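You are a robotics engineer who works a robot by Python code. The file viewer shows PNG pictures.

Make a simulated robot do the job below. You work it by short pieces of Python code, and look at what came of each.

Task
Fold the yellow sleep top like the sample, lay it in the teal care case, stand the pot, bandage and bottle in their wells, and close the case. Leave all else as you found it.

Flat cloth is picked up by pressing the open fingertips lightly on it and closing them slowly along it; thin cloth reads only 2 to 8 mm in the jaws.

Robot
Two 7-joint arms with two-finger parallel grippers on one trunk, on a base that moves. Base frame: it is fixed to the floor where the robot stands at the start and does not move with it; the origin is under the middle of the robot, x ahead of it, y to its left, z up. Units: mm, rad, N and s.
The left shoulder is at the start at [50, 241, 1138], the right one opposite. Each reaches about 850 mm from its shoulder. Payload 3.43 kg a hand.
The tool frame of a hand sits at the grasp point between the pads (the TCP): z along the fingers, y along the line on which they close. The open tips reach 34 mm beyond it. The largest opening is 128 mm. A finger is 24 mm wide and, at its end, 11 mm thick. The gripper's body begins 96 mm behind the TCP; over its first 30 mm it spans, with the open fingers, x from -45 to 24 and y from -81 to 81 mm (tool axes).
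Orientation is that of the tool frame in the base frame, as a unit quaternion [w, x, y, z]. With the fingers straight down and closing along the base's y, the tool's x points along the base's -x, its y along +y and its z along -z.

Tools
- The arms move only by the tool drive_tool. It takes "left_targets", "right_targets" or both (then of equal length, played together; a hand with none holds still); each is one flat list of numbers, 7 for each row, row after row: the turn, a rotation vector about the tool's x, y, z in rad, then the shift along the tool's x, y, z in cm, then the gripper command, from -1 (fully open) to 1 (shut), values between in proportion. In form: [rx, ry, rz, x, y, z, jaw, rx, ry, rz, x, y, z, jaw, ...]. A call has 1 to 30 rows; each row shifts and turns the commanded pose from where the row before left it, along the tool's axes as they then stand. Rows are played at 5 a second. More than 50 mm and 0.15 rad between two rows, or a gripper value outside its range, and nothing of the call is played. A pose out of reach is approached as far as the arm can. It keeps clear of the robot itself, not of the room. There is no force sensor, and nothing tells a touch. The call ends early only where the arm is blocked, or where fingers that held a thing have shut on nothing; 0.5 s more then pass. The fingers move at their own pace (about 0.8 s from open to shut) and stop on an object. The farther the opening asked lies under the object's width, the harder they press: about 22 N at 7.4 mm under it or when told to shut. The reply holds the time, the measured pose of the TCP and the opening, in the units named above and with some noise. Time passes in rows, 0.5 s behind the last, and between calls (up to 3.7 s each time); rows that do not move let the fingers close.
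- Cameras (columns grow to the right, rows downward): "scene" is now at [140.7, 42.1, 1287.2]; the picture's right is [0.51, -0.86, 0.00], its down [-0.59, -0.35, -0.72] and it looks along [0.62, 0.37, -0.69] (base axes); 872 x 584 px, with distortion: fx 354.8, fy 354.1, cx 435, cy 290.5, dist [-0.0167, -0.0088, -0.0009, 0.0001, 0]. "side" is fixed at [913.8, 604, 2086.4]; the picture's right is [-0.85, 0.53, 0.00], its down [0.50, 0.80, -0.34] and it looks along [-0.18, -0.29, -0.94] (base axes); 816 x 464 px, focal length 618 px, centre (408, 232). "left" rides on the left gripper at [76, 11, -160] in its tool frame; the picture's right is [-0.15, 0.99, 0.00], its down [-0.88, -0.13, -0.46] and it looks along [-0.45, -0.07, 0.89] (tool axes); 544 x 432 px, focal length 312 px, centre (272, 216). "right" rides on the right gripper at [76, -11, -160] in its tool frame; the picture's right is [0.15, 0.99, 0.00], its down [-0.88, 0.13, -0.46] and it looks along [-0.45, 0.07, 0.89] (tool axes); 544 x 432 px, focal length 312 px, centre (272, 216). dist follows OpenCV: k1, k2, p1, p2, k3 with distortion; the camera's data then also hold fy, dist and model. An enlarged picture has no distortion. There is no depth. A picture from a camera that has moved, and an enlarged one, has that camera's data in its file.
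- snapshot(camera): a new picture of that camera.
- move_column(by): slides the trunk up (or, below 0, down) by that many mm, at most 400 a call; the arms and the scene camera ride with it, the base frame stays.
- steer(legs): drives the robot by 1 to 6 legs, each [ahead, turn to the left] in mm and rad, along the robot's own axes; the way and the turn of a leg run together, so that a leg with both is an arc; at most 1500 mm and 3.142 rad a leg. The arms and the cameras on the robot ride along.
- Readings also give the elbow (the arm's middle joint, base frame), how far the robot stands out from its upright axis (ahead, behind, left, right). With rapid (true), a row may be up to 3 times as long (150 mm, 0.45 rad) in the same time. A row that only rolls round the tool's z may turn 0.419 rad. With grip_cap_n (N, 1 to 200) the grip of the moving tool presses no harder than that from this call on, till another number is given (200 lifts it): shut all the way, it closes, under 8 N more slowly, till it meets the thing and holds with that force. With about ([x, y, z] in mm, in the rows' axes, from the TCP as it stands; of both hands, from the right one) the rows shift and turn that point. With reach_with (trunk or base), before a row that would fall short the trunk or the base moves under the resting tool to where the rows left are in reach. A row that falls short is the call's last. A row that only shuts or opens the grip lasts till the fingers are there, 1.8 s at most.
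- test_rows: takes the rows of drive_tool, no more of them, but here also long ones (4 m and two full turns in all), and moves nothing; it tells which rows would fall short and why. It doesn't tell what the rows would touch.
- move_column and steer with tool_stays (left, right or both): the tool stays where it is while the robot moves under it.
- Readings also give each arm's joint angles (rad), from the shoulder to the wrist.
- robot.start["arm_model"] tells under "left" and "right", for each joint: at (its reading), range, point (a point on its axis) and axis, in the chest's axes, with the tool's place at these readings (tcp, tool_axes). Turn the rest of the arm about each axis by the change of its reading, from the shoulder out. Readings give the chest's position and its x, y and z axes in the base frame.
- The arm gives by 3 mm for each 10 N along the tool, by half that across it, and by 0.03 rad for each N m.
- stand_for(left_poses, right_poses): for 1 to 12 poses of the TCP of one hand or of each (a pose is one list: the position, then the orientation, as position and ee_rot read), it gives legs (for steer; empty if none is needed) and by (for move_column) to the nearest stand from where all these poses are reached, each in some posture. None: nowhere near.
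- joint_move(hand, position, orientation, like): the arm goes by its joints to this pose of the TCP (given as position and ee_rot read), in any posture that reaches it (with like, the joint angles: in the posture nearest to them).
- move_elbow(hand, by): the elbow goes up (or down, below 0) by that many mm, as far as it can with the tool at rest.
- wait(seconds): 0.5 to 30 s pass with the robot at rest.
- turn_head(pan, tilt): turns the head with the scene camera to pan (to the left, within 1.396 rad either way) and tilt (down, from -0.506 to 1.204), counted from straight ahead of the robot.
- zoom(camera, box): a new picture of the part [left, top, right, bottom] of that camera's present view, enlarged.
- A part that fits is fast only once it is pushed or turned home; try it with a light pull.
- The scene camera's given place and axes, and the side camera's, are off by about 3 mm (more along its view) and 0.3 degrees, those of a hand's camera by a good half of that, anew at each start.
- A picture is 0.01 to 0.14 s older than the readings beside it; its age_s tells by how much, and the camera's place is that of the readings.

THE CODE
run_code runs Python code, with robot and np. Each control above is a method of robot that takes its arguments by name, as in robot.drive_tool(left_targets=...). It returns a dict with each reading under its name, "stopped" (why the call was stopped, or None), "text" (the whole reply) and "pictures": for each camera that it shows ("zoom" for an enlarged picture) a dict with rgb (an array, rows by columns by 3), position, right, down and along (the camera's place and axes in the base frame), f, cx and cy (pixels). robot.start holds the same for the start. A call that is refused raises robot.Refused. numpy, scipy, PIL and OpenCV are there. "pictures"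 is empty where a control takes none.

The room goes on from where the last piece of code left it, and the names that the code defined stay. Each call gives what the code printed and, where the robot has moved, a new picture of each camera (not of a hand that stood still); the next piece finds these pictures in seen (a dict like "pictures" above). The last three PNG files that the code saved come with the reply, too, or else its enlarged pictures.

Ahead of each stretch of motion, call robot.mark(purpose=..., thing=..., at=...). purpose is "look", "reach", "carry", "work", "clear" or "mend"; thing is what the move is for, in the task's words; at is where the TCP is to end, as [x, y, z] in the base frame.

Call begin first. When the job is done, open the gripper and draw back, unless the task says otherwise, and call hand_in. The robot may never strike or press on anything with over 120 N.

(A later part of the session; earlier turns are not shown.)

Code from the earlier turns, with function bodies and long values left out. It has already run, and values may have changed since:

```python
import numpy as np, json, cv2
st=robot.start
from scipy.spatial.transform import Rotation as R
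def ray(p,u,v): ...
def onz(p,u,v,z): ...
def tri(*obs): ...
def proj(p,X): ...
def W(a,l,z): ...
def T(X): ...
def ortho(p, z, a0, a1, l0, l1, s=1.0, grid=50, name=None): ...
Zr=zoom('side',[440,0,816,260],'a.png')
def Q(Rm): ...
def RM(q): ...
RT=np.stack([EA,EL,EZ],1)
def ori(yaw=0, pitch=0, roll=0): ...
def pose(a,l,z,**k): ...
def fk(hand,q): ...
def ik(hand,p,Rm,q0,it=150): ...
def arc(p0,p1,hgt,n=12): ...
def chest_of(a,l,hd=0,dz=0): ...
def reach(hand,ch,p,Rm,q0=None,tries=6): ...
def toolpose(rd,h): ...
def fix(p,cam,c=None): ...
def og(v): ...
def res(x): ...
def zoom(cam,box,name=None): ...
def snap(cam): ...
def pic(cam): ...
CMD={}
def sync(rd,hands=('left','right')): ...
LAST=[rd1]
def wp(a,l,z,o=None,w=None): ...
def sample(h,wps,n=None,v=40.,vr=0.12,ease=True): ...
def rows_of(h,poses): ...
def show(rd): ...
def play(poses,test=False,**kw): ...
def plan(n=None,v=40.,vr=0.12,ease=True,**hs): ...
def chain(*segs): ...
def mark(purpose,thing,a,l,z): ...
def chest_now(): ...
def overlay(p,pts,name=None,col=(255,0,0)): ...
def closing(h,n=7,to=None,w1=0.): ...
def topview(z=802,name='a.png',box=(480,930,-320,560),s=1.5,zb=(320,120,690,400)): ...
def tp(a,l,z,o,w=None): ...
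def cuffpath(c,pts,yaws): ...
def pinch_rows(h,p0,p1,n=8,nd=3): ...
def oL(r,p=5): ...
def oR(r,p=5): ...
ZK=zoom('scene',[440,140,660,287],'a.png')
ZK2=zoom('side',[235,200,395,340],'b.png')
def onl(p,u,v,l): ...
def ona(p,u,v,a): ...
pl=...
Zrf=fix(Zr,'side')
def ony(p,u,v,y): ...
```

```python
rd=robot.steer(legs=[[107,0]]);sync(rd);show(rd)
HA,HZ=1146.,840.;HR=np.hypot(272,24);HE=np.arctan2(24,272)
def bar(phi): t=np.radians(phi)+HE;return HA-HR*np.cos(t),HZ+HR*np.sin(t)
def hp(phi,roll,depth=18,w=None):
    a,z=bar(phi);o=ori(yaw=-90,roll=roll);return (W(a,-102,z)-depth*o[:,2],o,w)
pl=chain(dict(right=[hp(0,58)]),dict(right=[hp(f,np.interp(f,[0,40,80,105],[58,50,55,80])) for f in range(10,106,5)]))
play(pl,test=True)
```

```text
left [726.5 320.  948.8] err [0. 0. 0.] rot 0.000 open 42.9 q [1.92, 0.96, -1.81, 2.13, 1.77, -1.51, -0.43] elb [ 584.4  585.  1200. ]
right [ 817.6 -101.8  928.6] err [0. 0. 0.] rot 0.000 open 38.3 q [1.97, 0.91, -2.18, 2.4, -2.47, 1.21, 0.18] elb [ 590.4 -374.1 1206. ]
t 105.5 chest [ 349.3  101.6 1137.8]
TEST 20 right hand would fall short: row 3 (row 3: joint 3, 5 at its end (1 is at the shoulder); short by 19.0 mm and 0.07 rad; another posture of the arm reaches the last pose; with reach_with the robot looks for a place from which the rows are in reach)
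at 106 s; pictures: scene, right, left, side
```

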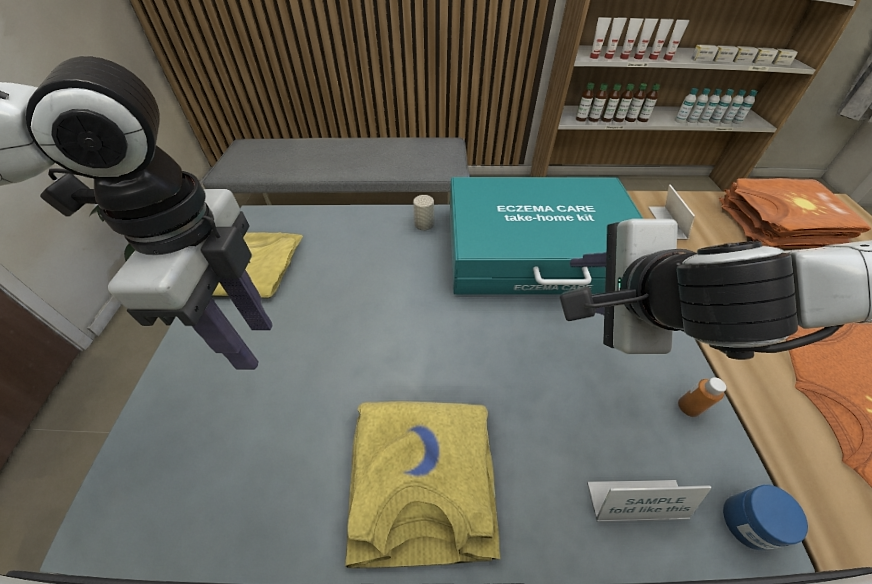

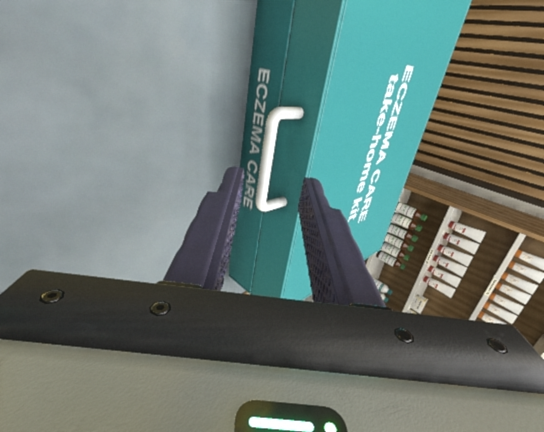

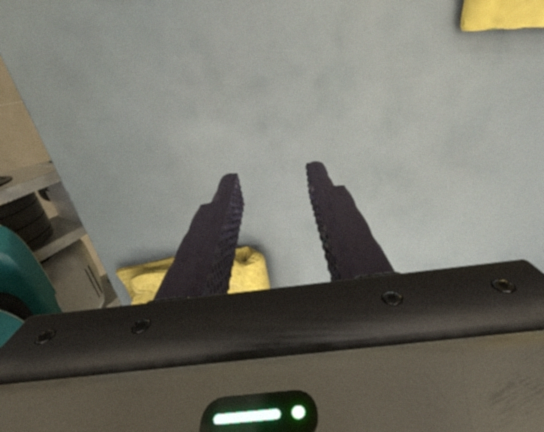

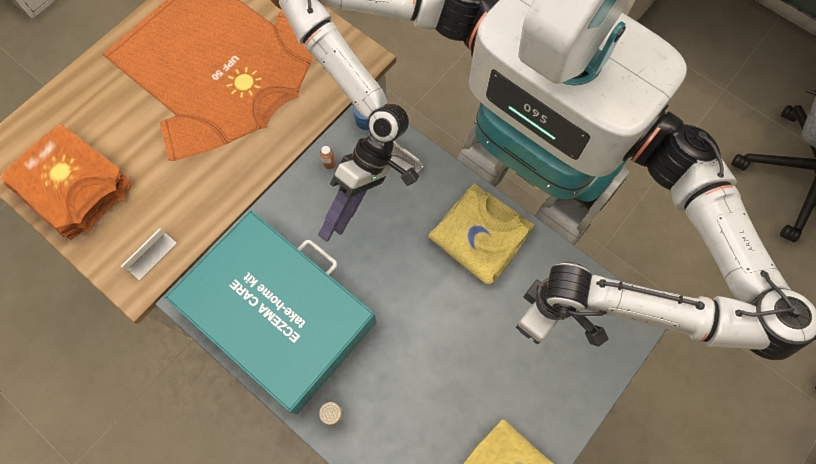

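```python
for prof in ([45,42,55,80],[45,35,50,70],[42,35,45,62],[48,45,55,65]):
    pl=chain(dict(right=[hp(0,prof[0])]),dict(right=[hp(f,np.interp(f,[0,40,80,105],prof)) for f in range(10,106,5)]))
    print(prof,end=' ');play(pl,test=True)
ch=chest_now();q=LAST[0]['right_joint angles']
for f,rl in ((0,45),(20,45),(40,45),(60,45),(80,55),(95,62),(105,70),(105,85),(110,85)):
    p,o,_=hp(f,rl);out=reach('right',ch,p,o,q,1);q=out[1];print(f,rl,*out)
X,e=tri((pic('right'),273,112),(ZK,345,384),(ZK2,474,211));print(T(X),e)
```

```text
[45, 42, 55, 80] TEST 20 every row is in reach
[45, 35, 50, 70] TEST 19 every row is in reach
[42, 35, 45, 62] TEST 19 right hand would fall short: row 19 (row 19: the arm is stretched; short by 20.0 mm and 0.052 rad; no clear posture reaches the last pose from here; it does with the base 100.0 mm ahead and 0.0 to the left; with reach_with the robot looks for a place from which the rows are in reach)
[48, 45, 55, 65] TEST 19 right hand would fall short: row 19 (row 19: the arm is stretched; short by 5.0 mm and 0.0 rad; the last pose is in reach with the trunk moved by 50.0 mm; with reach_with the robot looks for a place from which the rows are in reach)
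0 45 try0 err 0 0.00 [1.83, 0.83, -2.22, 2.2, -2.59, 1.09, 0.21] [ 616.5 -357.3 1181.9] 312
20 45 try0 err 0 0.00 [2.06, 0.84, -2.15, 2.16, -2.25, 1.07, -0.01] [ 597.6 -359.3 1232.2] 322
40 45 try0 err 0 0.00 [2.18, 0.76, -2.09, 1.92, -1.95, 1.03, -0.28] [ 598.8 -341.1 1264.8] 383
60 45 try0 err 0 0.00 [2.16, 0.6, -2.03, 1.51, -1.73, 0.99, -0.58] [ 625.7 -300.5 1276.9] 472
80 55 try0 err 0 0.00 [2.04, 0.46, -2.02, 1.17, -1.81, 0.81, -0.65] [ 658.7 -260.2 1258.9] 530
95 62 try0 err 0 0.00 [1.88, 0.29, -1.99, 0.79, -1.81, 0.63, -0.78] [ 689.3 -211.2 1222.9] 578
105 70 try0 err 0 0.00 [1.73, 0.13, -1.96, 0.43, -1.8, 0.43, -0.89] [ 706.5 -162.3 1178.1] 605
105 85 try0 err 12 0.04 [1.81, 0.12, -2.54, 0.66, -2.83, 0.34, 0.67] [ 703.5 -165.6 1195.1] 590
110 85 try0 err 0 0.00 [1.6, -0.01, -2.54, 0.19, -2.49, 0.12, 0.32] [ 709.5 -125.6 1130.6] 611
[875.  -62.5 865.2] [1.2, 0.2, 1.1]
at 106 s; pictures: scene, side
```

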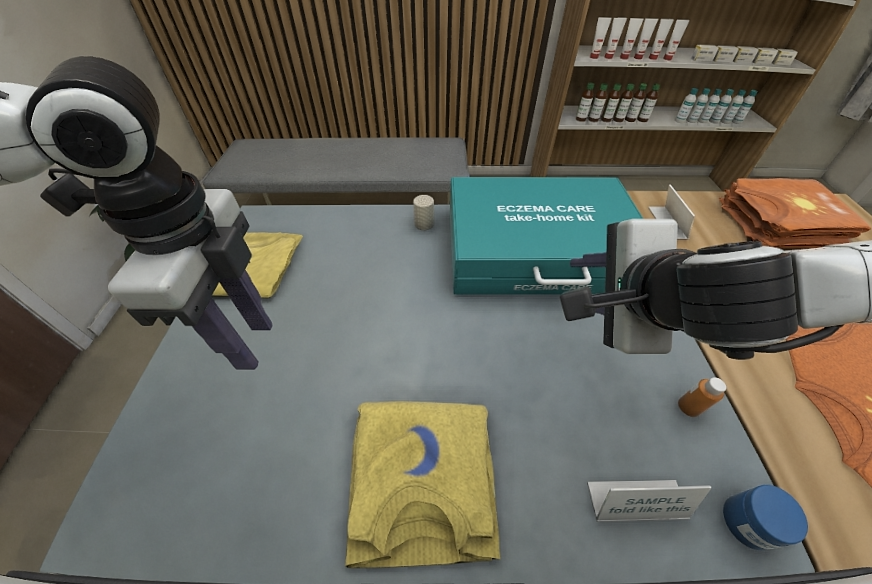

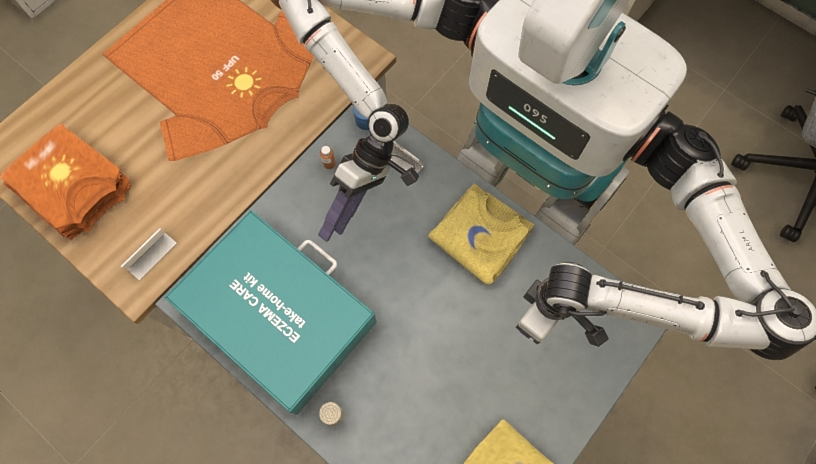

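```python
HA,HZ=1146.,840.;HR=np.hypot(271.7,24.6);HE=np.arctan2(24.6,271.7)
mark('reach','teal care case, handle',859,-102,879)
pl=chain(dict(n=5,right=[hp(0,45,48,23),hp(0,45,21,22)]))
rd=play(pl)
zoom('right',[200,100,360,230],'a.png')
```

```text
left [727.1 320.1 948.7] err [ 0.5  0.  -0.1] rot 0.000 open 42.9 q [1.92, 0.96, -1.81, 2.13, 1.77, -1.51, -0.43] elb [ 585.4  584.7 1200. ]
right [ 859.4 -101.7  879.4] err [-0.   0.3 -0. ] rot 0.003 open 22.4 q [1.82, 0.84, -2.2, 2.21, -2.59, 1.11, 0.19] elb [ 615.5 -359.4 1180. ]
t 107.0 chest [ 349.9  101.6 1137.8]
at 107 s; pictures: scene, right, side, a.png
```

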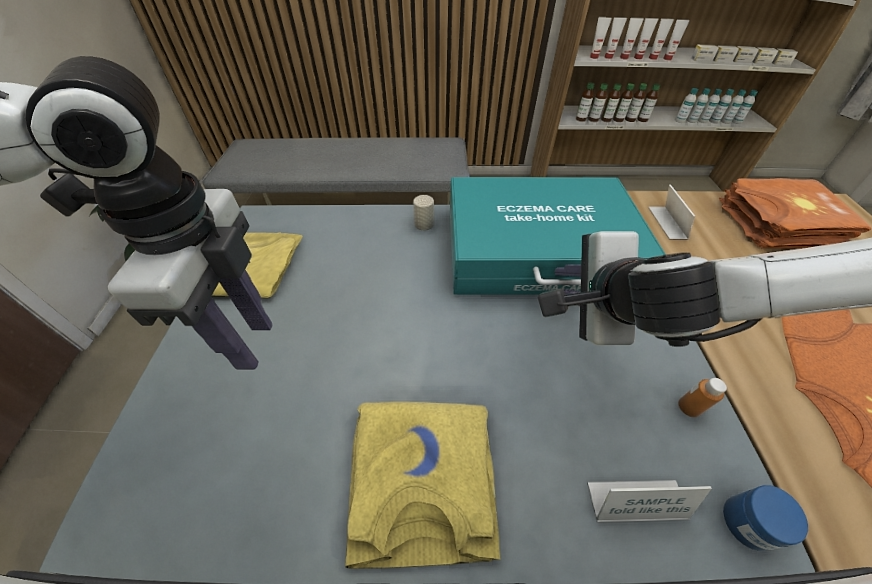

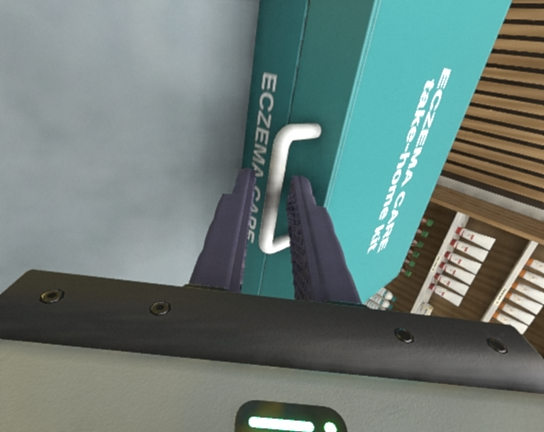

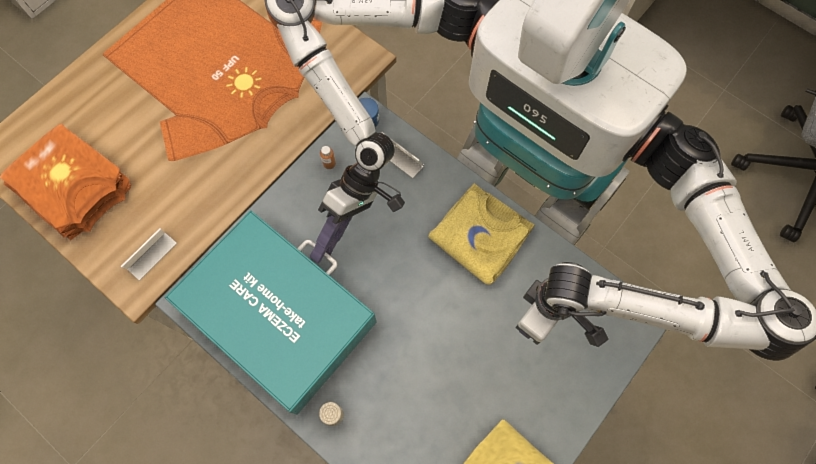

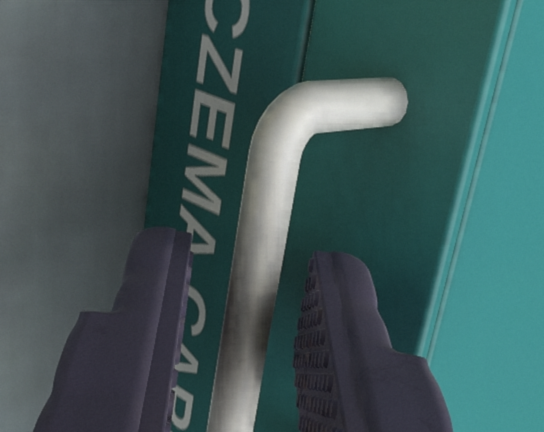

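```python
mark('work','teal care case, lid',866,-102,926)
p,o,w=CMD['right']
rd=play({'right':[(p,o,0.)]+[hp(f,45,21,0.) for f in (1,2.5,4.5,7,10)]},grip_cap_n=14)
zoom('side',[140,190,400,440],'a.png')
```

```text
left [727.4 320.  948.6] err [ 0.8 -0.1 -0.2] rot 0.000 open 42.9 q [1.92, 0.96, -1.81, 2.13, 1.77, -1.51, -0.43] elb [ 585.4  584.7 1200. ]
right [ 869.  -101.5  926.1] err [ 1.1  0.5 -0.2] rot 0.007 open 8.8 q [1.95, 0.86, -2.17, 2.22, -2.42, 1.09, 0.09] elb [ 603.8 -362.8 1208. ]
t 109.4 chest [ 350.3  101.6 1138.2]
at 109 s; pictures: scene, right, side, a.png
```

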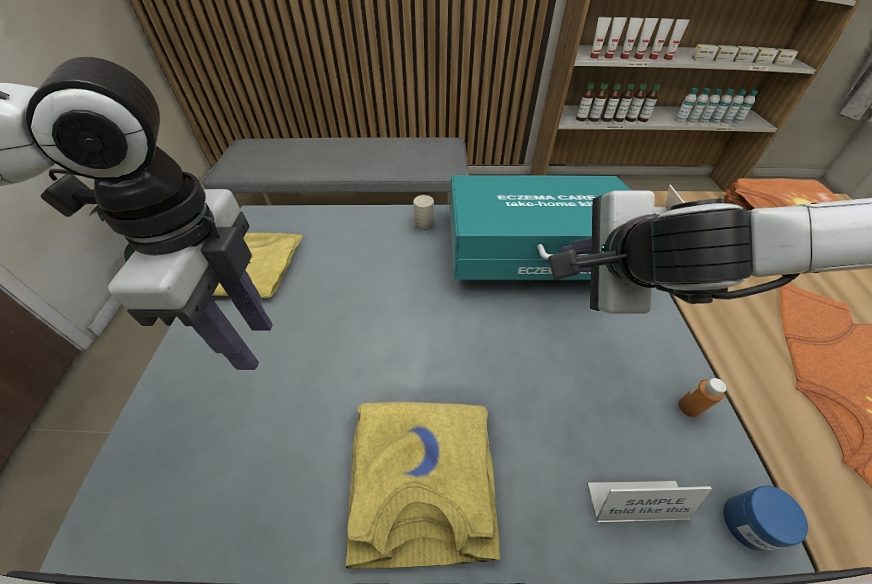

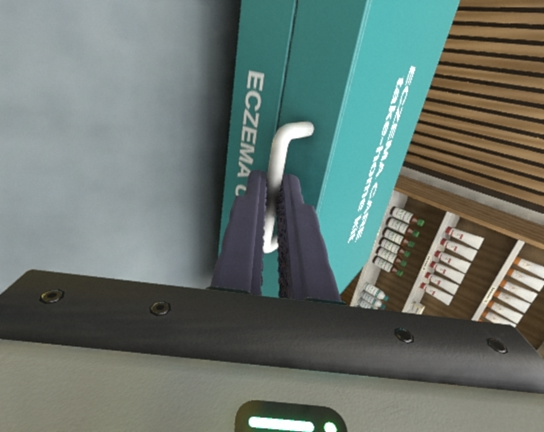

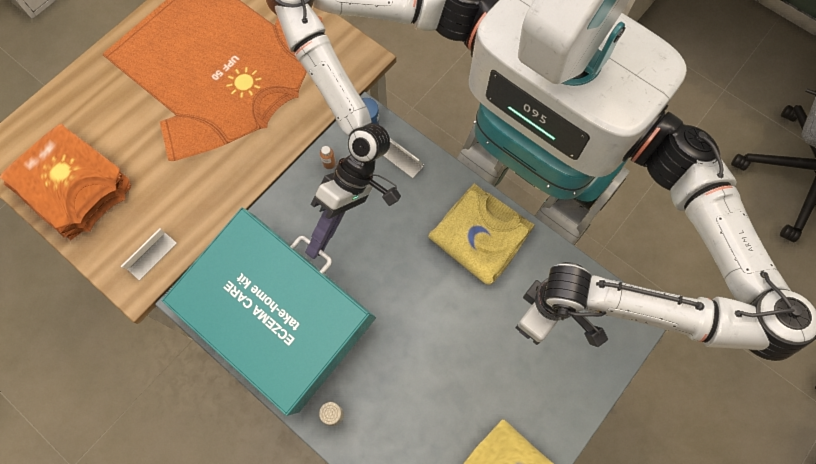

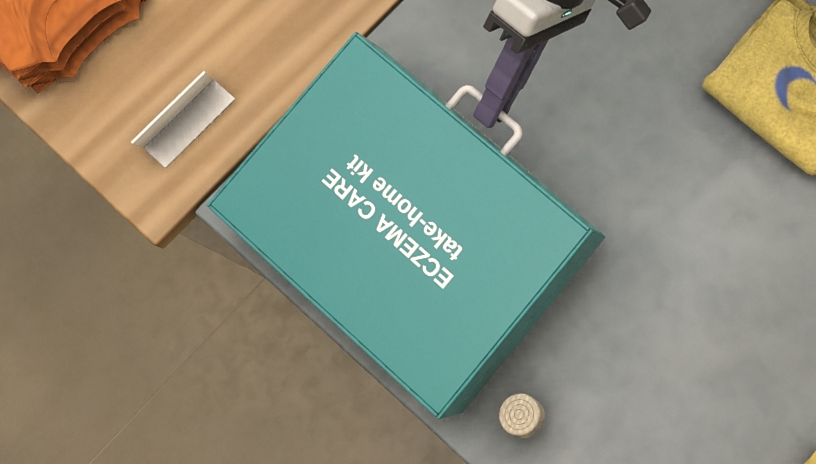

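```python
zoom('right',[200,0,400,160],'a.png');zoom('scene',[440,165,620,300],'b.png');zoom('side',[270,290,400,420],'c.png')
```

```text
at 109 s; pictures: a.png, b.png, c.png
```

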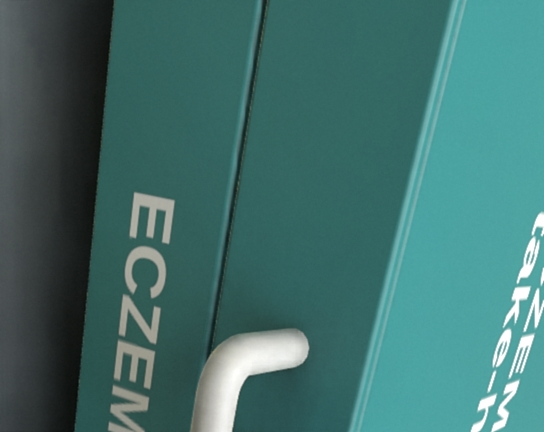

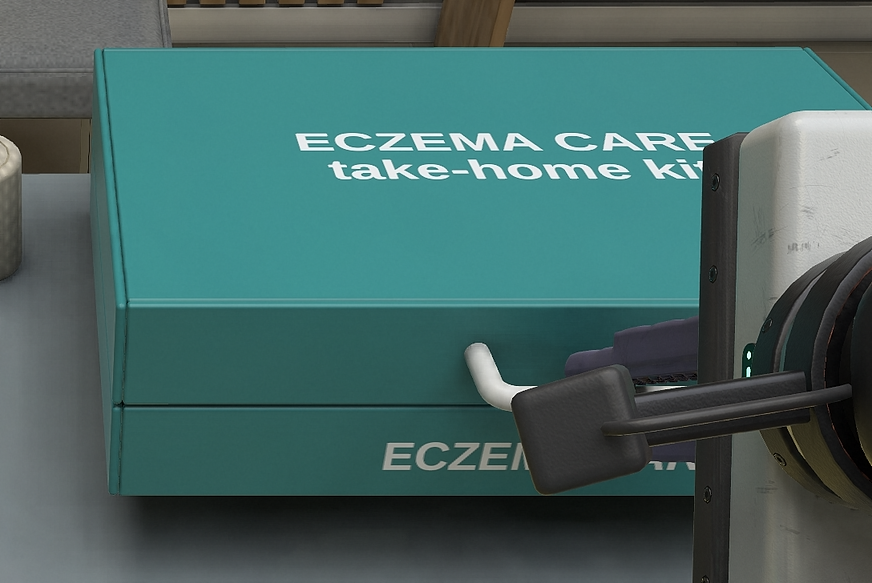

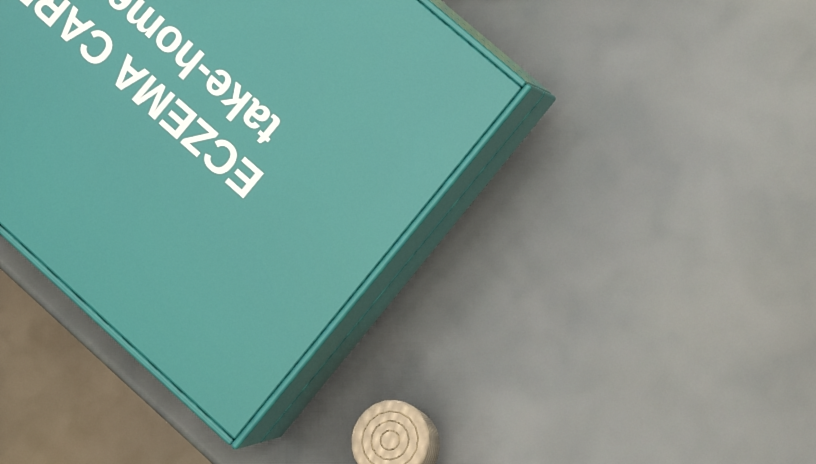

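```python
OLP=ori(yaw=-42,pitch=55)
def lc(a,l=-102,z=825,o=OLP,w=0.): return (W(a,l,z)-o@np.array([-11.5,-10,34.]),o,w)
pl=chain(dict(n=8,right=[hp(7,33,21),hp(3,18,21),hp(0,8,21)]),
 dict(left=[wp(760,200,935,ori(yaw=-65,pitch=25),20),(lc(850,-50,850)[0],OLP,0.),lc(890,-98,827)]),dict(n=3,left=[lc(913)]))
play(pl,test=True)
ch=chest_now();print(reach('left',ch,lc(903)[0],OLP,LAST[0]['left_joint angles'],1));print(T(lc(903)[0]))
p,o,_=lc(903)
for nm,v in dict(cam=[76,11,-160],bodyR_top=[-45,-81,-96],bodyR_low=[24,-81,-96],bodyL_low=[24,81,-96],tiplow=[12,-11,34],wrist=[0,0,-236]).items(): print(nm,T(p+o@v))
p,o,_=hp(0,8,21)
for nm,v in dict(cam=[76,-11,-160],near=[24,-81,-96],tip=[12,-16,34]).items(): print('R',nm,T(p+o@v))
```

```text
TEST 28 every row is in reach
('try0 err 0 0.00', [1.21, 0.08, -1.69, 1.5, 0.35, -0.8, 1.16], array([ 690.2,  349. , 1026.4]), 474)
[884.1 -71.5 835.1]
cam [761.7  53.5 864.6]
bodyR_top [790.6 -96.4 927. ]
bodyR_low [761.2 -69.9 870.5]
bodyL_low [869.6  50.5 870.5]
tiplow [892.3 -93.7 805.7]
wrist [740.4  57.8 970.4]
R cam [ 838.2  -26.  1042.3]
R near [777.8 -78.  969.2]
R tip [860.3 -90.  849.5]
at 109 s; pictures: scene, side
```

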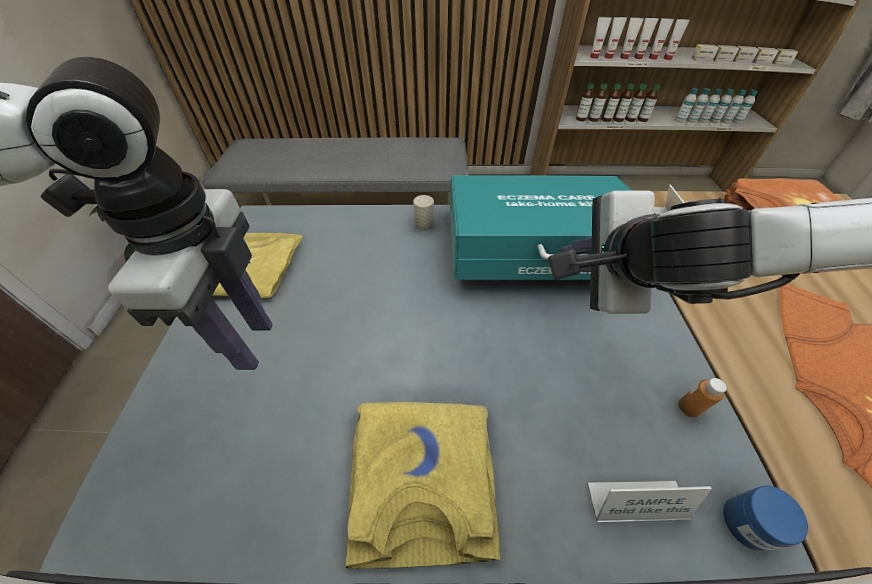

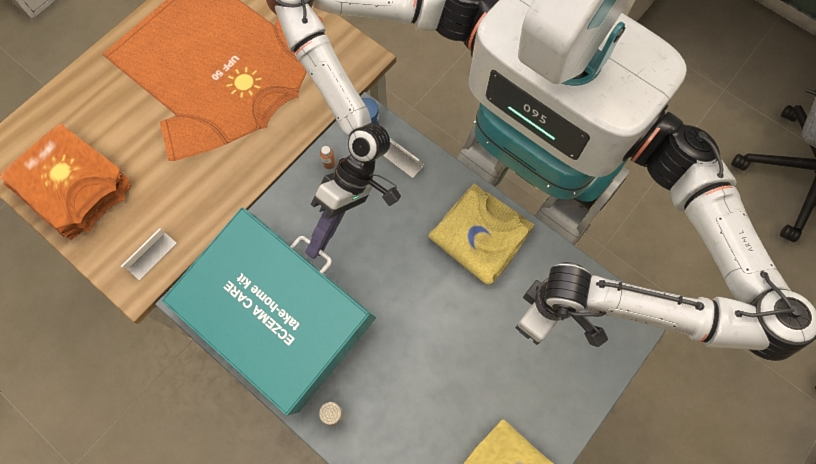

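```python
mark('mend','teal care case, steady its base',871,-68,837)
pl={'right':sample('right',[hp(7,33,21),hp(3,18,21),hp(0,8,21)],n=9),
    'left':sample('left',[wp(760,200,935,ori(yaw=-65,pitch=25),20),(lc(850,-50,850)[0],OLP,0.),lc(888,-98,826)],n=18)}
rd=play(pl)
zoom('right',[180,80,400,255],'a.png');zoom('side',[235,200,395,340],'b.png');zoom('left',[170,80,390,255],'c.png')
```

```text
left [868.9 -67.7 835.4] err [-0.2 -0.2 -0.7] rot 0.003 open 0.0 q [1.22, 0.1, -1.71, 1.56, 0.33, -0.84, 1.21] elb [ 690.6  355.1 1029. ]
right [ 872.1 -101.6  887.3] err [0.7 0.4 1.9] rot 0.001 open 8.8 q [1.92, 0.64, -2.11, 1.66, -1.43, 1.15, -0.63] elb [ 646.3 -311.7 1215. ]
t 113.4 chest [ 349.8  101.6 1137.3]
at 113 s; pictures: scene, right, left, side, a.png, b.png, c.png
```

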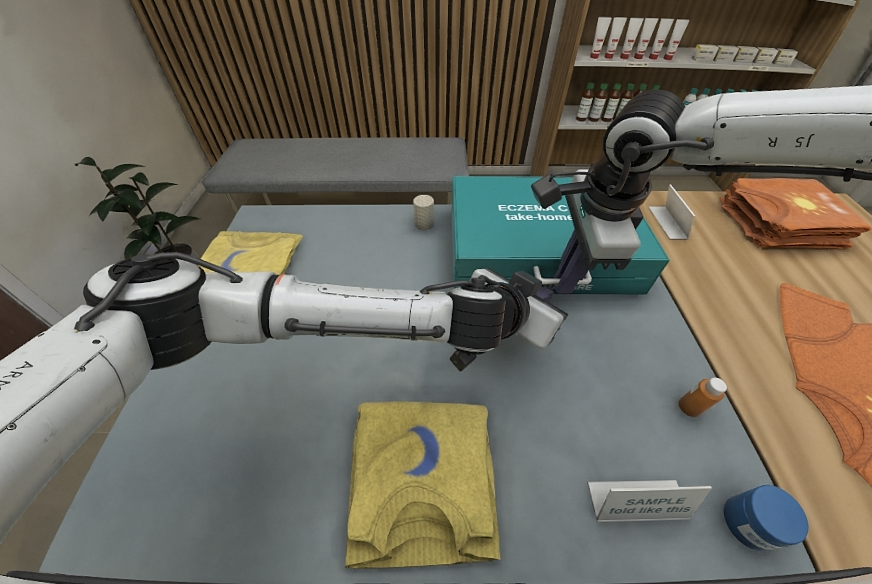

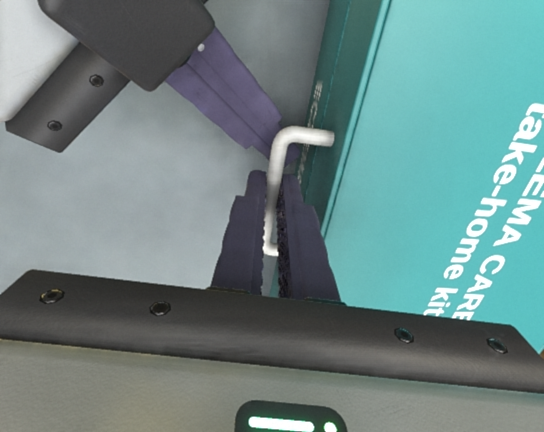

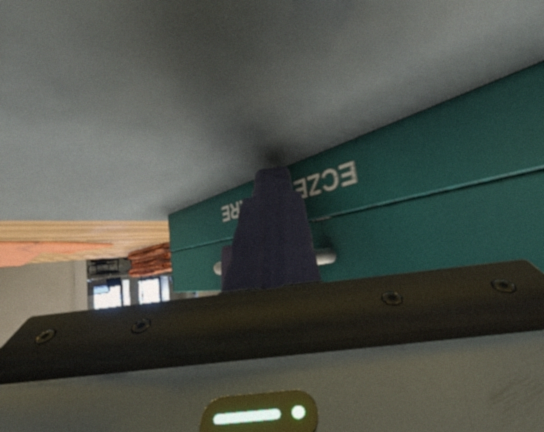

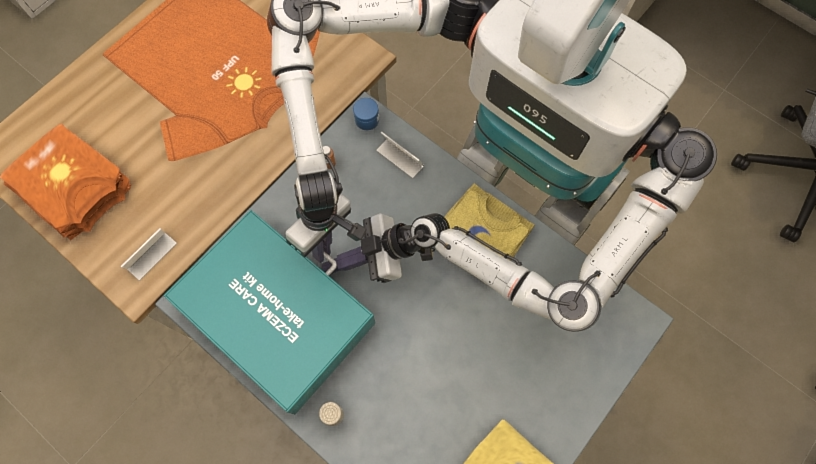

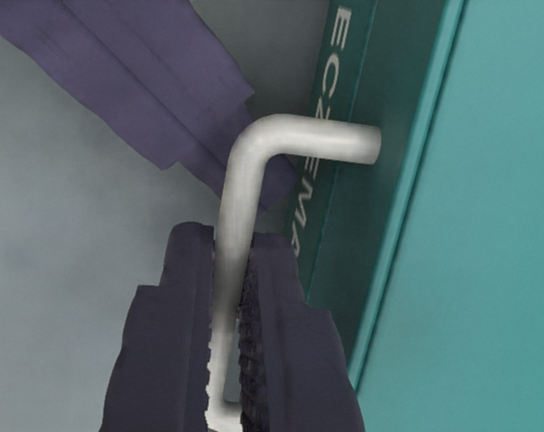

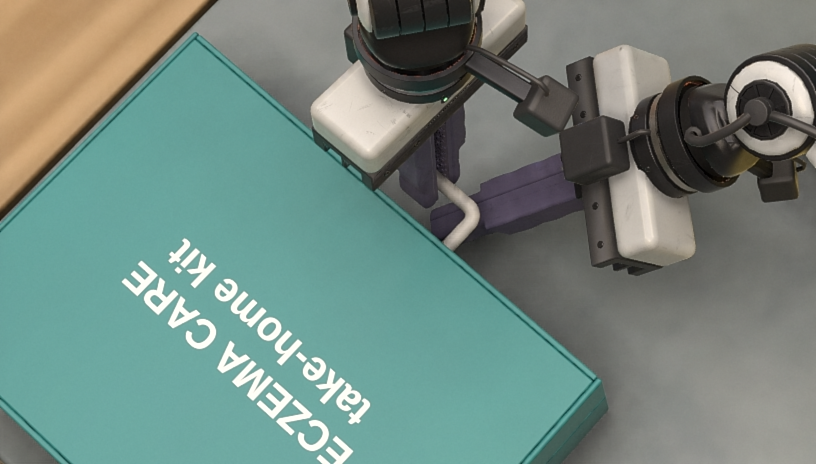

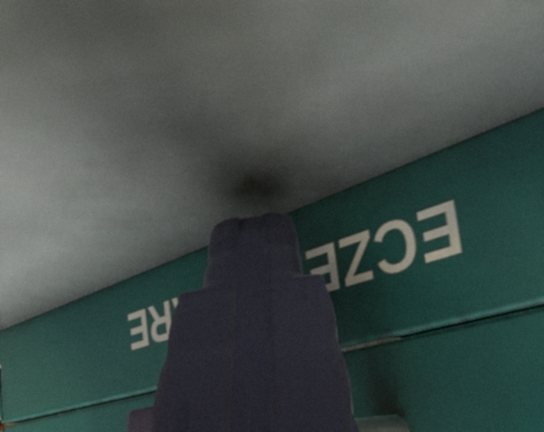

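```python
zoom('left',[300,170,420,265],'a.png');zoom('left',[160,200,250,272],'b.png')
Zq=zoom('side',[235,200,395,340])
for n,u,v in (('fl',600,380),('fr',196,33)): print(n,T(onz(Zq,u,v,882.6)),T(onz(ZK2,*{'fl':(606,376),'fr':(196,34)}[n],882.6)))
pL=pic('left')
print([T(onz(pL,u,v,799)) for u,v in ((169,213),(290,164),(540,62))])
print([T(ona(pL,u,v,905)) for u,v in ((171,252),(340,214),(530,175))])
```

```text
fl [907.7  68.8 882.6] [903.6  70.  882.6]
fr [ 902.4 -271.4  882.6] [ 902.9 -271.   882.6]
[array([ 902.7, -265.7,  799. ]), array([907.4, -85.8, 799. ]), array([910.1,  49.7, 799. ])]
[array([ 905. , -272.5,  841.4]), array([905. , -49.9, 841.6]), array([905. ,  38.9, 843.2])]
at 113 s; pictures: a.png, b.png
```

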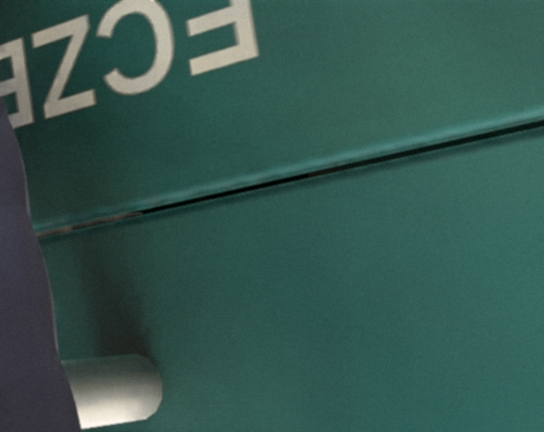

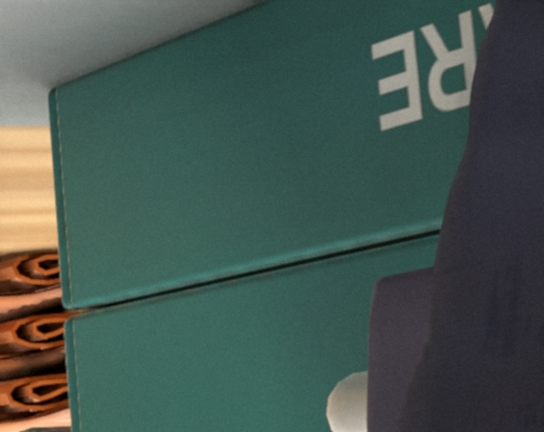

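```python
mark('work','teal care case, steady its base',896,-72,835)
pr=CMD['right'][0].copy();OR8=CMD['right'][1]
rd=play({'right':[(pr+W(0,0,1.5),OR8,0.)]*2},grip_cap_n=200)
pl={'left':sample('left',[lc(902,-102,825),lc(915,-102,825)],n=5)}
rd=play(pl)
zoom('right',[180,80,400,255],'a.png');zoom('left',[170,80,390,255],'c.png')
```

```text
left [869.  -67.4 835.5] err [-0.1  0.1 -0.6] rot 0.002 open 0.0 q [1.22, 0.1, -1.71, 1.57, 0.33, -0.84, 1.21] elb [ 690.6  355.1 1029. ]
right [ 872.1 -101.6  887.4] err [0.7 0.4 0.5] rot 0.001 open 8.6 q [1.92, 0.64, -2.11, 1.66, -1.43, 1.15, -0.63] elb [ 646.  -312.7 1215. ]
t 114.1 chest [ 350.1  101.6 1137.2]
left [886.4 -73.6 834.7] err [-9.7 -2.1 -0.4] rot 0.018 open 0.0 q [1.24, 0.08, -1.71, 1.48, 0.39, -0.77, 1.16] elb [ 692.1  347.2 1033. ]
right [ 879.9 -106.   887.7] err [ 8.6 -4.   0.8] rot 0.032 open 8.6 q [1.92, 0.64, -2.11, 1.65, -1.45, 1.14, -0.61] elb [ 646.3 -311.7 1215. ]
t 115.4 chest [ 350.1  101.5 1137.3]
at 115 s; pictures: scene, right, left, side, a.png, c.png
```

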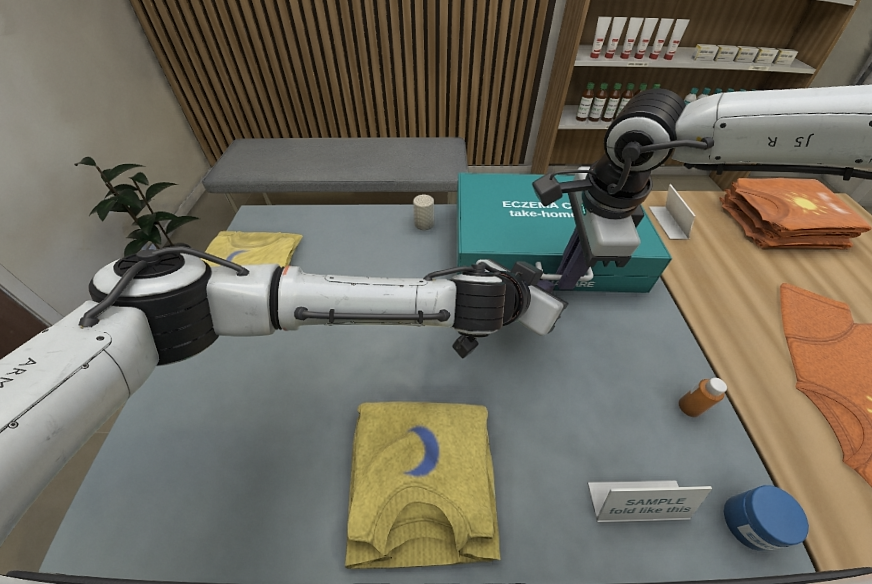

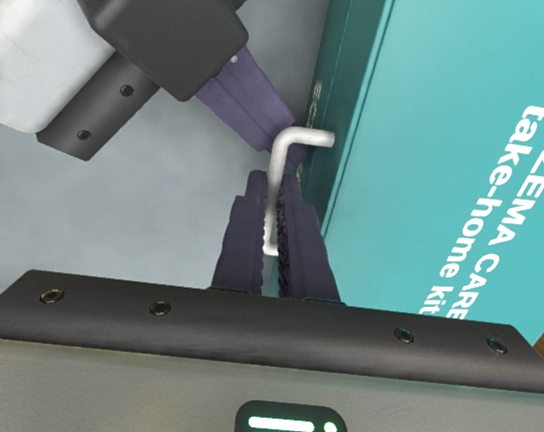

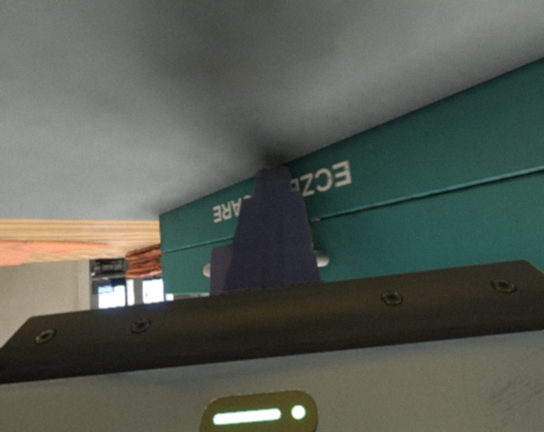

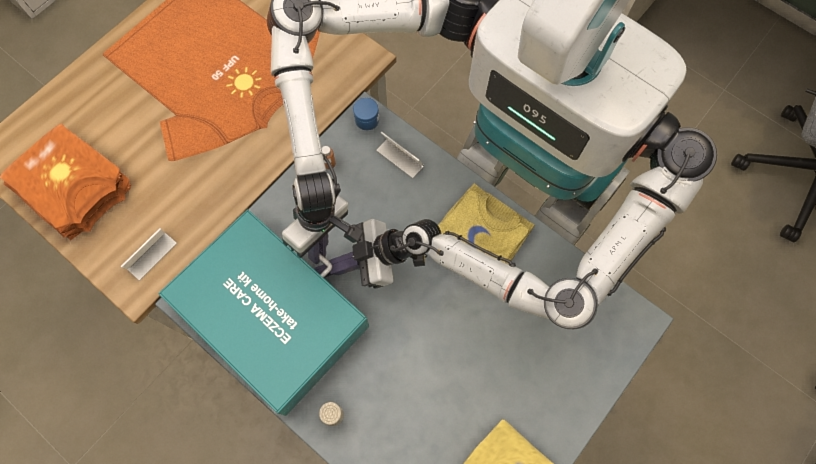

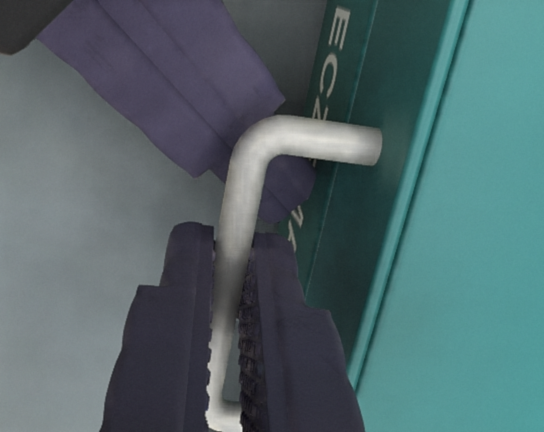

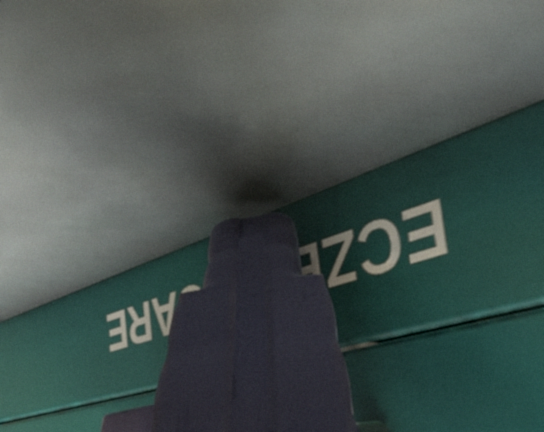

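```python
pl_,Rl_=toolpose(rd,'left');pr_,Rr_=toolpose(rd,'right')
Zq=zoom('side',[235,200,395,340],'b.png')
for l in (-40,-30,-20,-10,0,10,20,30,36):
    print('bar',l,Rl_.T@(pr_+Rr_@np.array([-l,0,23.])-pl_) if False else Rl_.T@(pr_+Rr_@np.array([l,0,23.])-pl_))
for v in ([12,-15,34],[12,-4,34],[-12,-15,34],[12,15,34],[12,4,34]): print('Rtip',v,Rl_.T@(pr_+Rr_@np.array(v)-pl_))
for v in ([-12,-11,34],[-12,0,34],[-12,11,34]): print('Ltip',T(pl_+Rl_@np.array(v)))
pL=pic('left');print([T(onz(pL,u,v,799)) for u,v in ((160,214),(290,162),(540,60))])
zoom('scene',[500,230,620,310],'a.png')
```

```text
bar -40 [-51.5 -56.   20.8]
bar -30 [-47.7 -48.5  15.3]
bar -20 [-43.8 -41.    9.9]
bar -10 [-40.  -33.6   4.5]
bar 0 [-36.1 -26.1  -0.9]
bar 10 [-32.3 -18.7  -6.4]
bar 20 [-28.4 -11.2 -11.8]
bar 30 [-24.6  -3.7 -17.2]
bar 36 [-22.3   0.8 -20.5]
Rtip [12, -15, 34] [-15.  -25.7  -7.5]
Rtip [12, -4, 34] [-21.2 -18.5  -2. ]
Rtip [-12, -15, 34] [-24.2 -43.6   5.5]
Rtip [12, 15, 34] [-32.   -6.1   7.5]
Rtip [12, 4, 34] [-25.8 -13.3   2. ]
Ltip [ 904.3 -105.3  824.9]
Ltip [911.8 -97.2 824.8]
Ltip [919.3 -89.2 824.7]
[array([ 908.5, -275.9,  799. ]), array([918.4, -87. , 799. ]), array([923.3,  43.4, 799. ])]
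at 115 s; pictures: b.png, a.png
```

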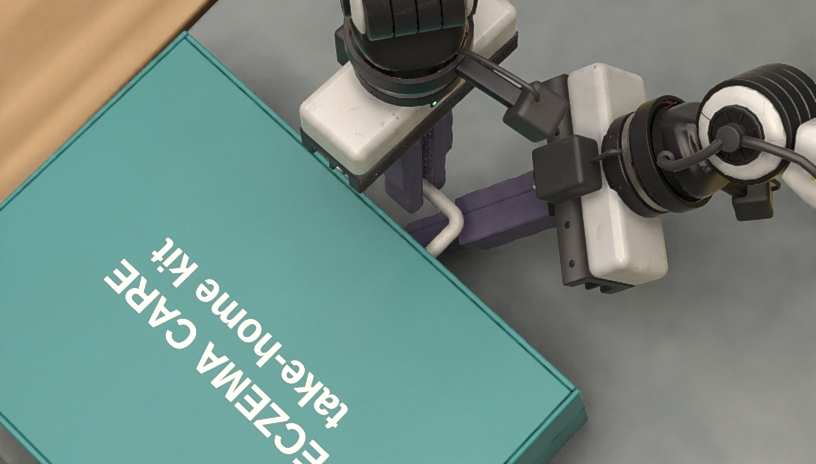

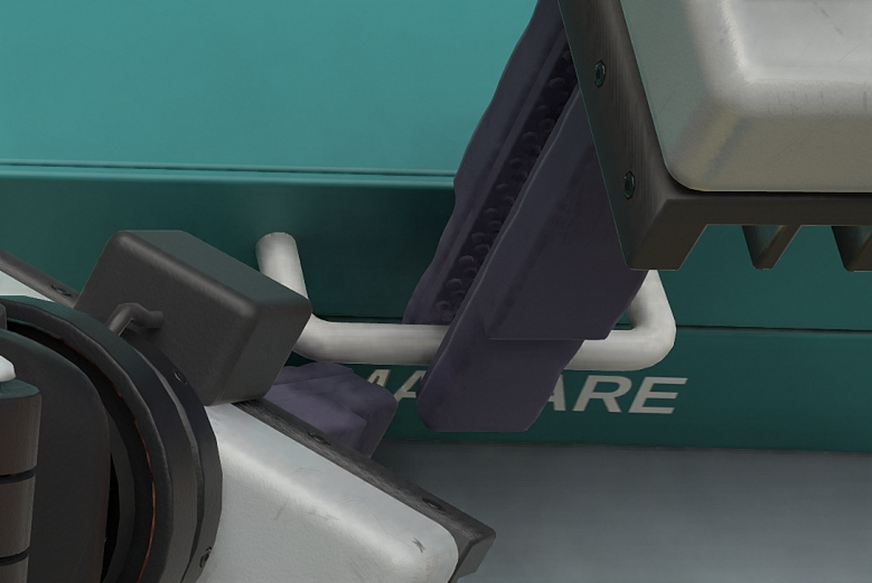

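```python
mark('work','teal care case, lid',873,-102,905)
PR0=CMD['right'][0].copy()
def darc(f): a0,z0=bar(0);a,z=bar(f);return W(a-a0,0,z-z0)
rd=play({'right':[(PR0+darc(f),OR8,0.) for f in np.linspace(0,3.8,7)[1:]]})
zoom('left',[170,80,450,302],'c.png')
```

```text
left [885.2 -76.1 836.8] err [-10.9  -4.5   1.7] rot 0.026 open 0.0 q [1.24, 0.08, -1.71, 1.48, 0.39, -0.76, 1.16] elb [ 692.4  348.1 1033. ]
right [ 881.  -105.5  901.5] err [ 7.4 -3.5 -3.3] rot 0.027 open 8.6 q [1.94, 0.65, -2.1, 1.65, -1.43, 1.17, -0.63] elb [ 644.1 -312.  1220. ]
t 117.1 chest [ 350.5  101.4 1137.3]
at 117 s; pictures: scene, right, side, c.png
```

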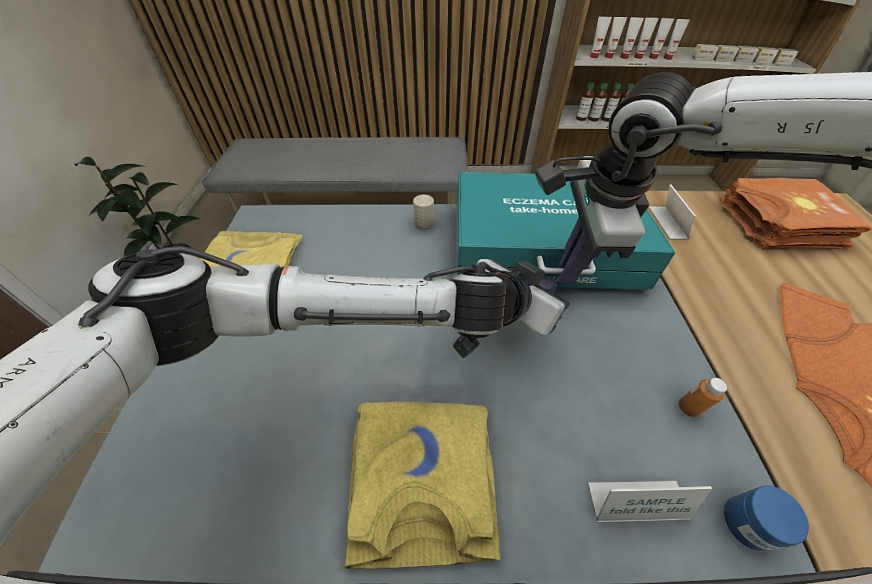

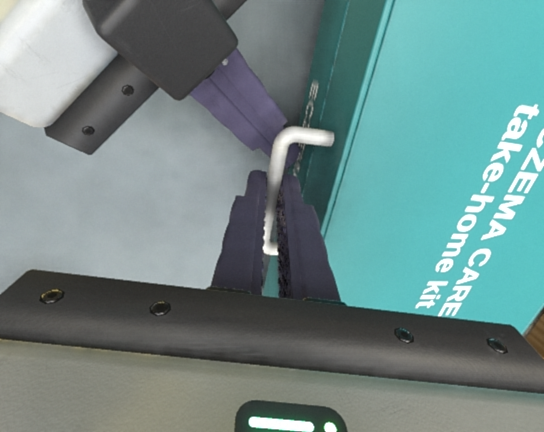

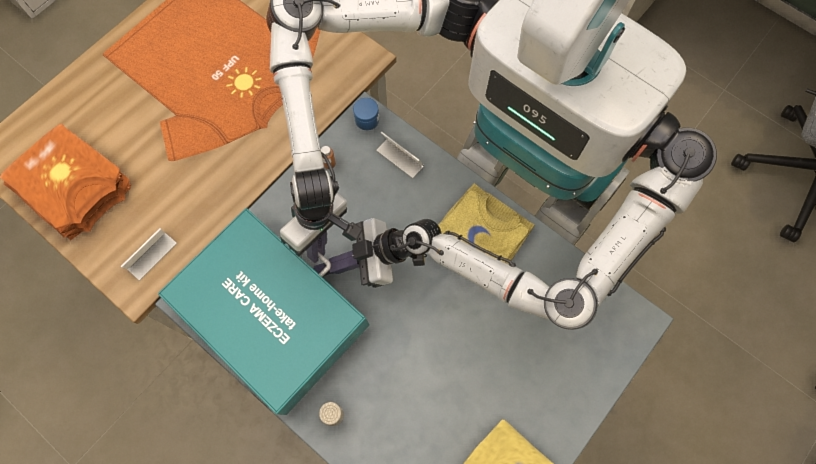

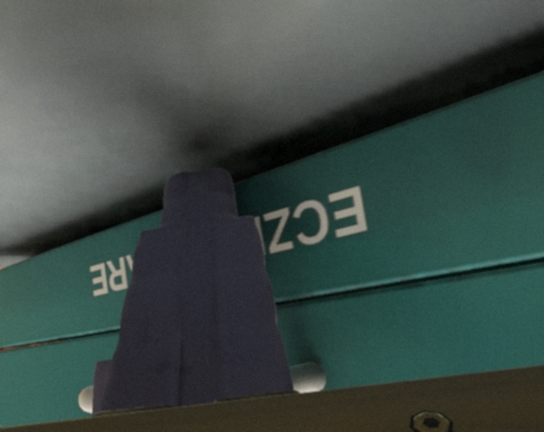

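```python
ch=chest_now()
def jac(h,q,pt=None):
    x,Rx,pts,axs=fk(h,q);pts=(pts@ch[1].T+ch[0])@RT;axs=axs@ch[1].T@RT;x=T(ch[0]+ch[1]@x)
    if pt is not None: x=x+pt
    return np.vstack([np.cross(axs,x-pts).T/1000,axs.T])
E={}
for h in ('left','right'):
    p,Rm=toolpose(rd,h);E[h]=np.r_[T(p-CMD[h][0]),RT.T@R.from_matrix(Rm@CMD[h][1].T).as_rotvec()*1000]
    print(h,E[h],rd[h+'_joint angles'])
    J=jac(h,rd[h+'_joint angles']);print('dq mrad',np.linalg.pinv(J)@E[h]);print((J[:3]*1000).round(0))
# compliance for guesses of joint stiffness
for kb,kw in ((800,800),(800,400),(800,150),(800,60),(1500,100)):
    Ki=np.diag(1/np.array([kb]*4+[kw]*2+[33.]))
    out=[]
    for h,off in (('left',RT.T@OLP@np.array([-12,11,34.])),('right',RT.T@OR8@np.array([0,0,23.]))):
        J=jac(h,rd[h+'_joint angles']);Jc=jac(h,rd[h+'_joint angles'],off);C=J@Ki@Jc.T*1000
        A=C[:,:3] if h=='left' else C[:,[0,1,2,5]]
        wt=np.array([1,1,1,.3,.3,.3]);f,*_=np.linalg.lstsq(A*wt[:,None],E[h]*wt,rcond=None)
        out+=[h,f,round(float(np.linalg.norm((A@f-E[h])*wt)),1)]
    J=jac('right',st['right_joint angles']);print(kb,kw,*out,'start compl mm/10N',np.diag(J[:3]@Ki@J[:3].T)*1e4)
```

```text
left [-10.9  -4.5   1.7  -9.    8.  -23.1] [1.237, 0.08, -1.707, 1.484, 0.387, -0.759, 1.161]
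dq mrad [-0.8  4.8 -0.6 28.1  3.4  2.3 -0.3]
[[ 301.  396.  161. -422. -108. -109.    0.]
 [  -0.  556. -125. -244.   10. -194.   -0.]
 [ 484. -138.  433.  116. -121.   80.    0.]]
right [  7.4  -3.5  -3.3  -4.8 -20.  -17.9] [1.937, 0.646, -2.096, 1.646, -1.429, 1.169, -0.627]
dq mrad [ -6.4  -4.   -7.9 -12.9 -22.  -16.2  16.6]
[[ 236.   33.  132. -318. -171. -140.   -0.]
 [  -0. -364.  313.  207.  130. -189.   -0.]
 [ 480.   12.  315. -100.  -29.  -21.   -0.]]
800 800 left [-72.2  60.6  42.4] 1.8 right [ 73.7   9.2 -54.7  -0.1] 2.4 start compl mm/10N [2.4 2.8 3.2]
800 400 left [-63.8  51.6  37.8] 2.2 right [ 47.9   2.1 -38.6  -0.3] 1.8 start compl mm/10N [3.1 3.5 3.2]
800 150 left [-46.3  34.6  28.3] 3.1 right [ 23.4  -1.7 -23.8  -0.6] 1.3 start compl mm/10N [5.4 5.8 3.2]
800 60 left [-34.5  25.5  23. ] 4.4 right [ 12.   -1.6 -17.3  -0.7] 1.5 start compl mm/10N [11.  11.4  3.2]
1500 100 left [-56.8  40.9  37.8] 4.5 right [ 20.1  -2.9 -31.2  -0.8] 1.6 start compl mm/10N [6.5 6.7 1.7]
at 117 s; pictures: none, as the robot has not moved
```

```python
pL0=CMD['left'][0].copy();pR1=CMD['right'][0].copy()
pl={'left':[(pL0+W(5*t,0,-2*t),OLP,0.) for t in (.33,.66,1)]+[(pL0+W(5,0,-2),OLP,0.)]*4,
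    'right':[(pR1+W(-7*t,2*t,0),OR8,0.) for t in (.33,.66,1)]+[(pR1+W(-7,2,8*t),OR8,0.) for t in (.25,.5,.75,1)]}
rd=play(pl)
zoom('left',[170,80,450,302],'c.png');zoom('right',[180,80,400,255],'a.png')
```

```text
left [892.2 -74.2 830.3] err [-8.9 -2.7 -2.8] rot 0.020 open 0.0 q [1.23, 0.07, -1.71, 1.45, 0.4, -0.75, 1.15] elb [ 692.4  344.9 1032. ]
right [ 874.5 -102.2  913.2] err [ 7.9 -2.2  0.4] rot 0.030 open 8.8 q [1.96, 0.66, -2.08, 1.68, -1.42, 1.19, -0.61] elb [ 639.6 -315.8 1225. ]
t 119.0 chest [ 350.6  101.3 1137.3]
at 119 s; pictures: scene, right, left, side, c.png, a.png
```

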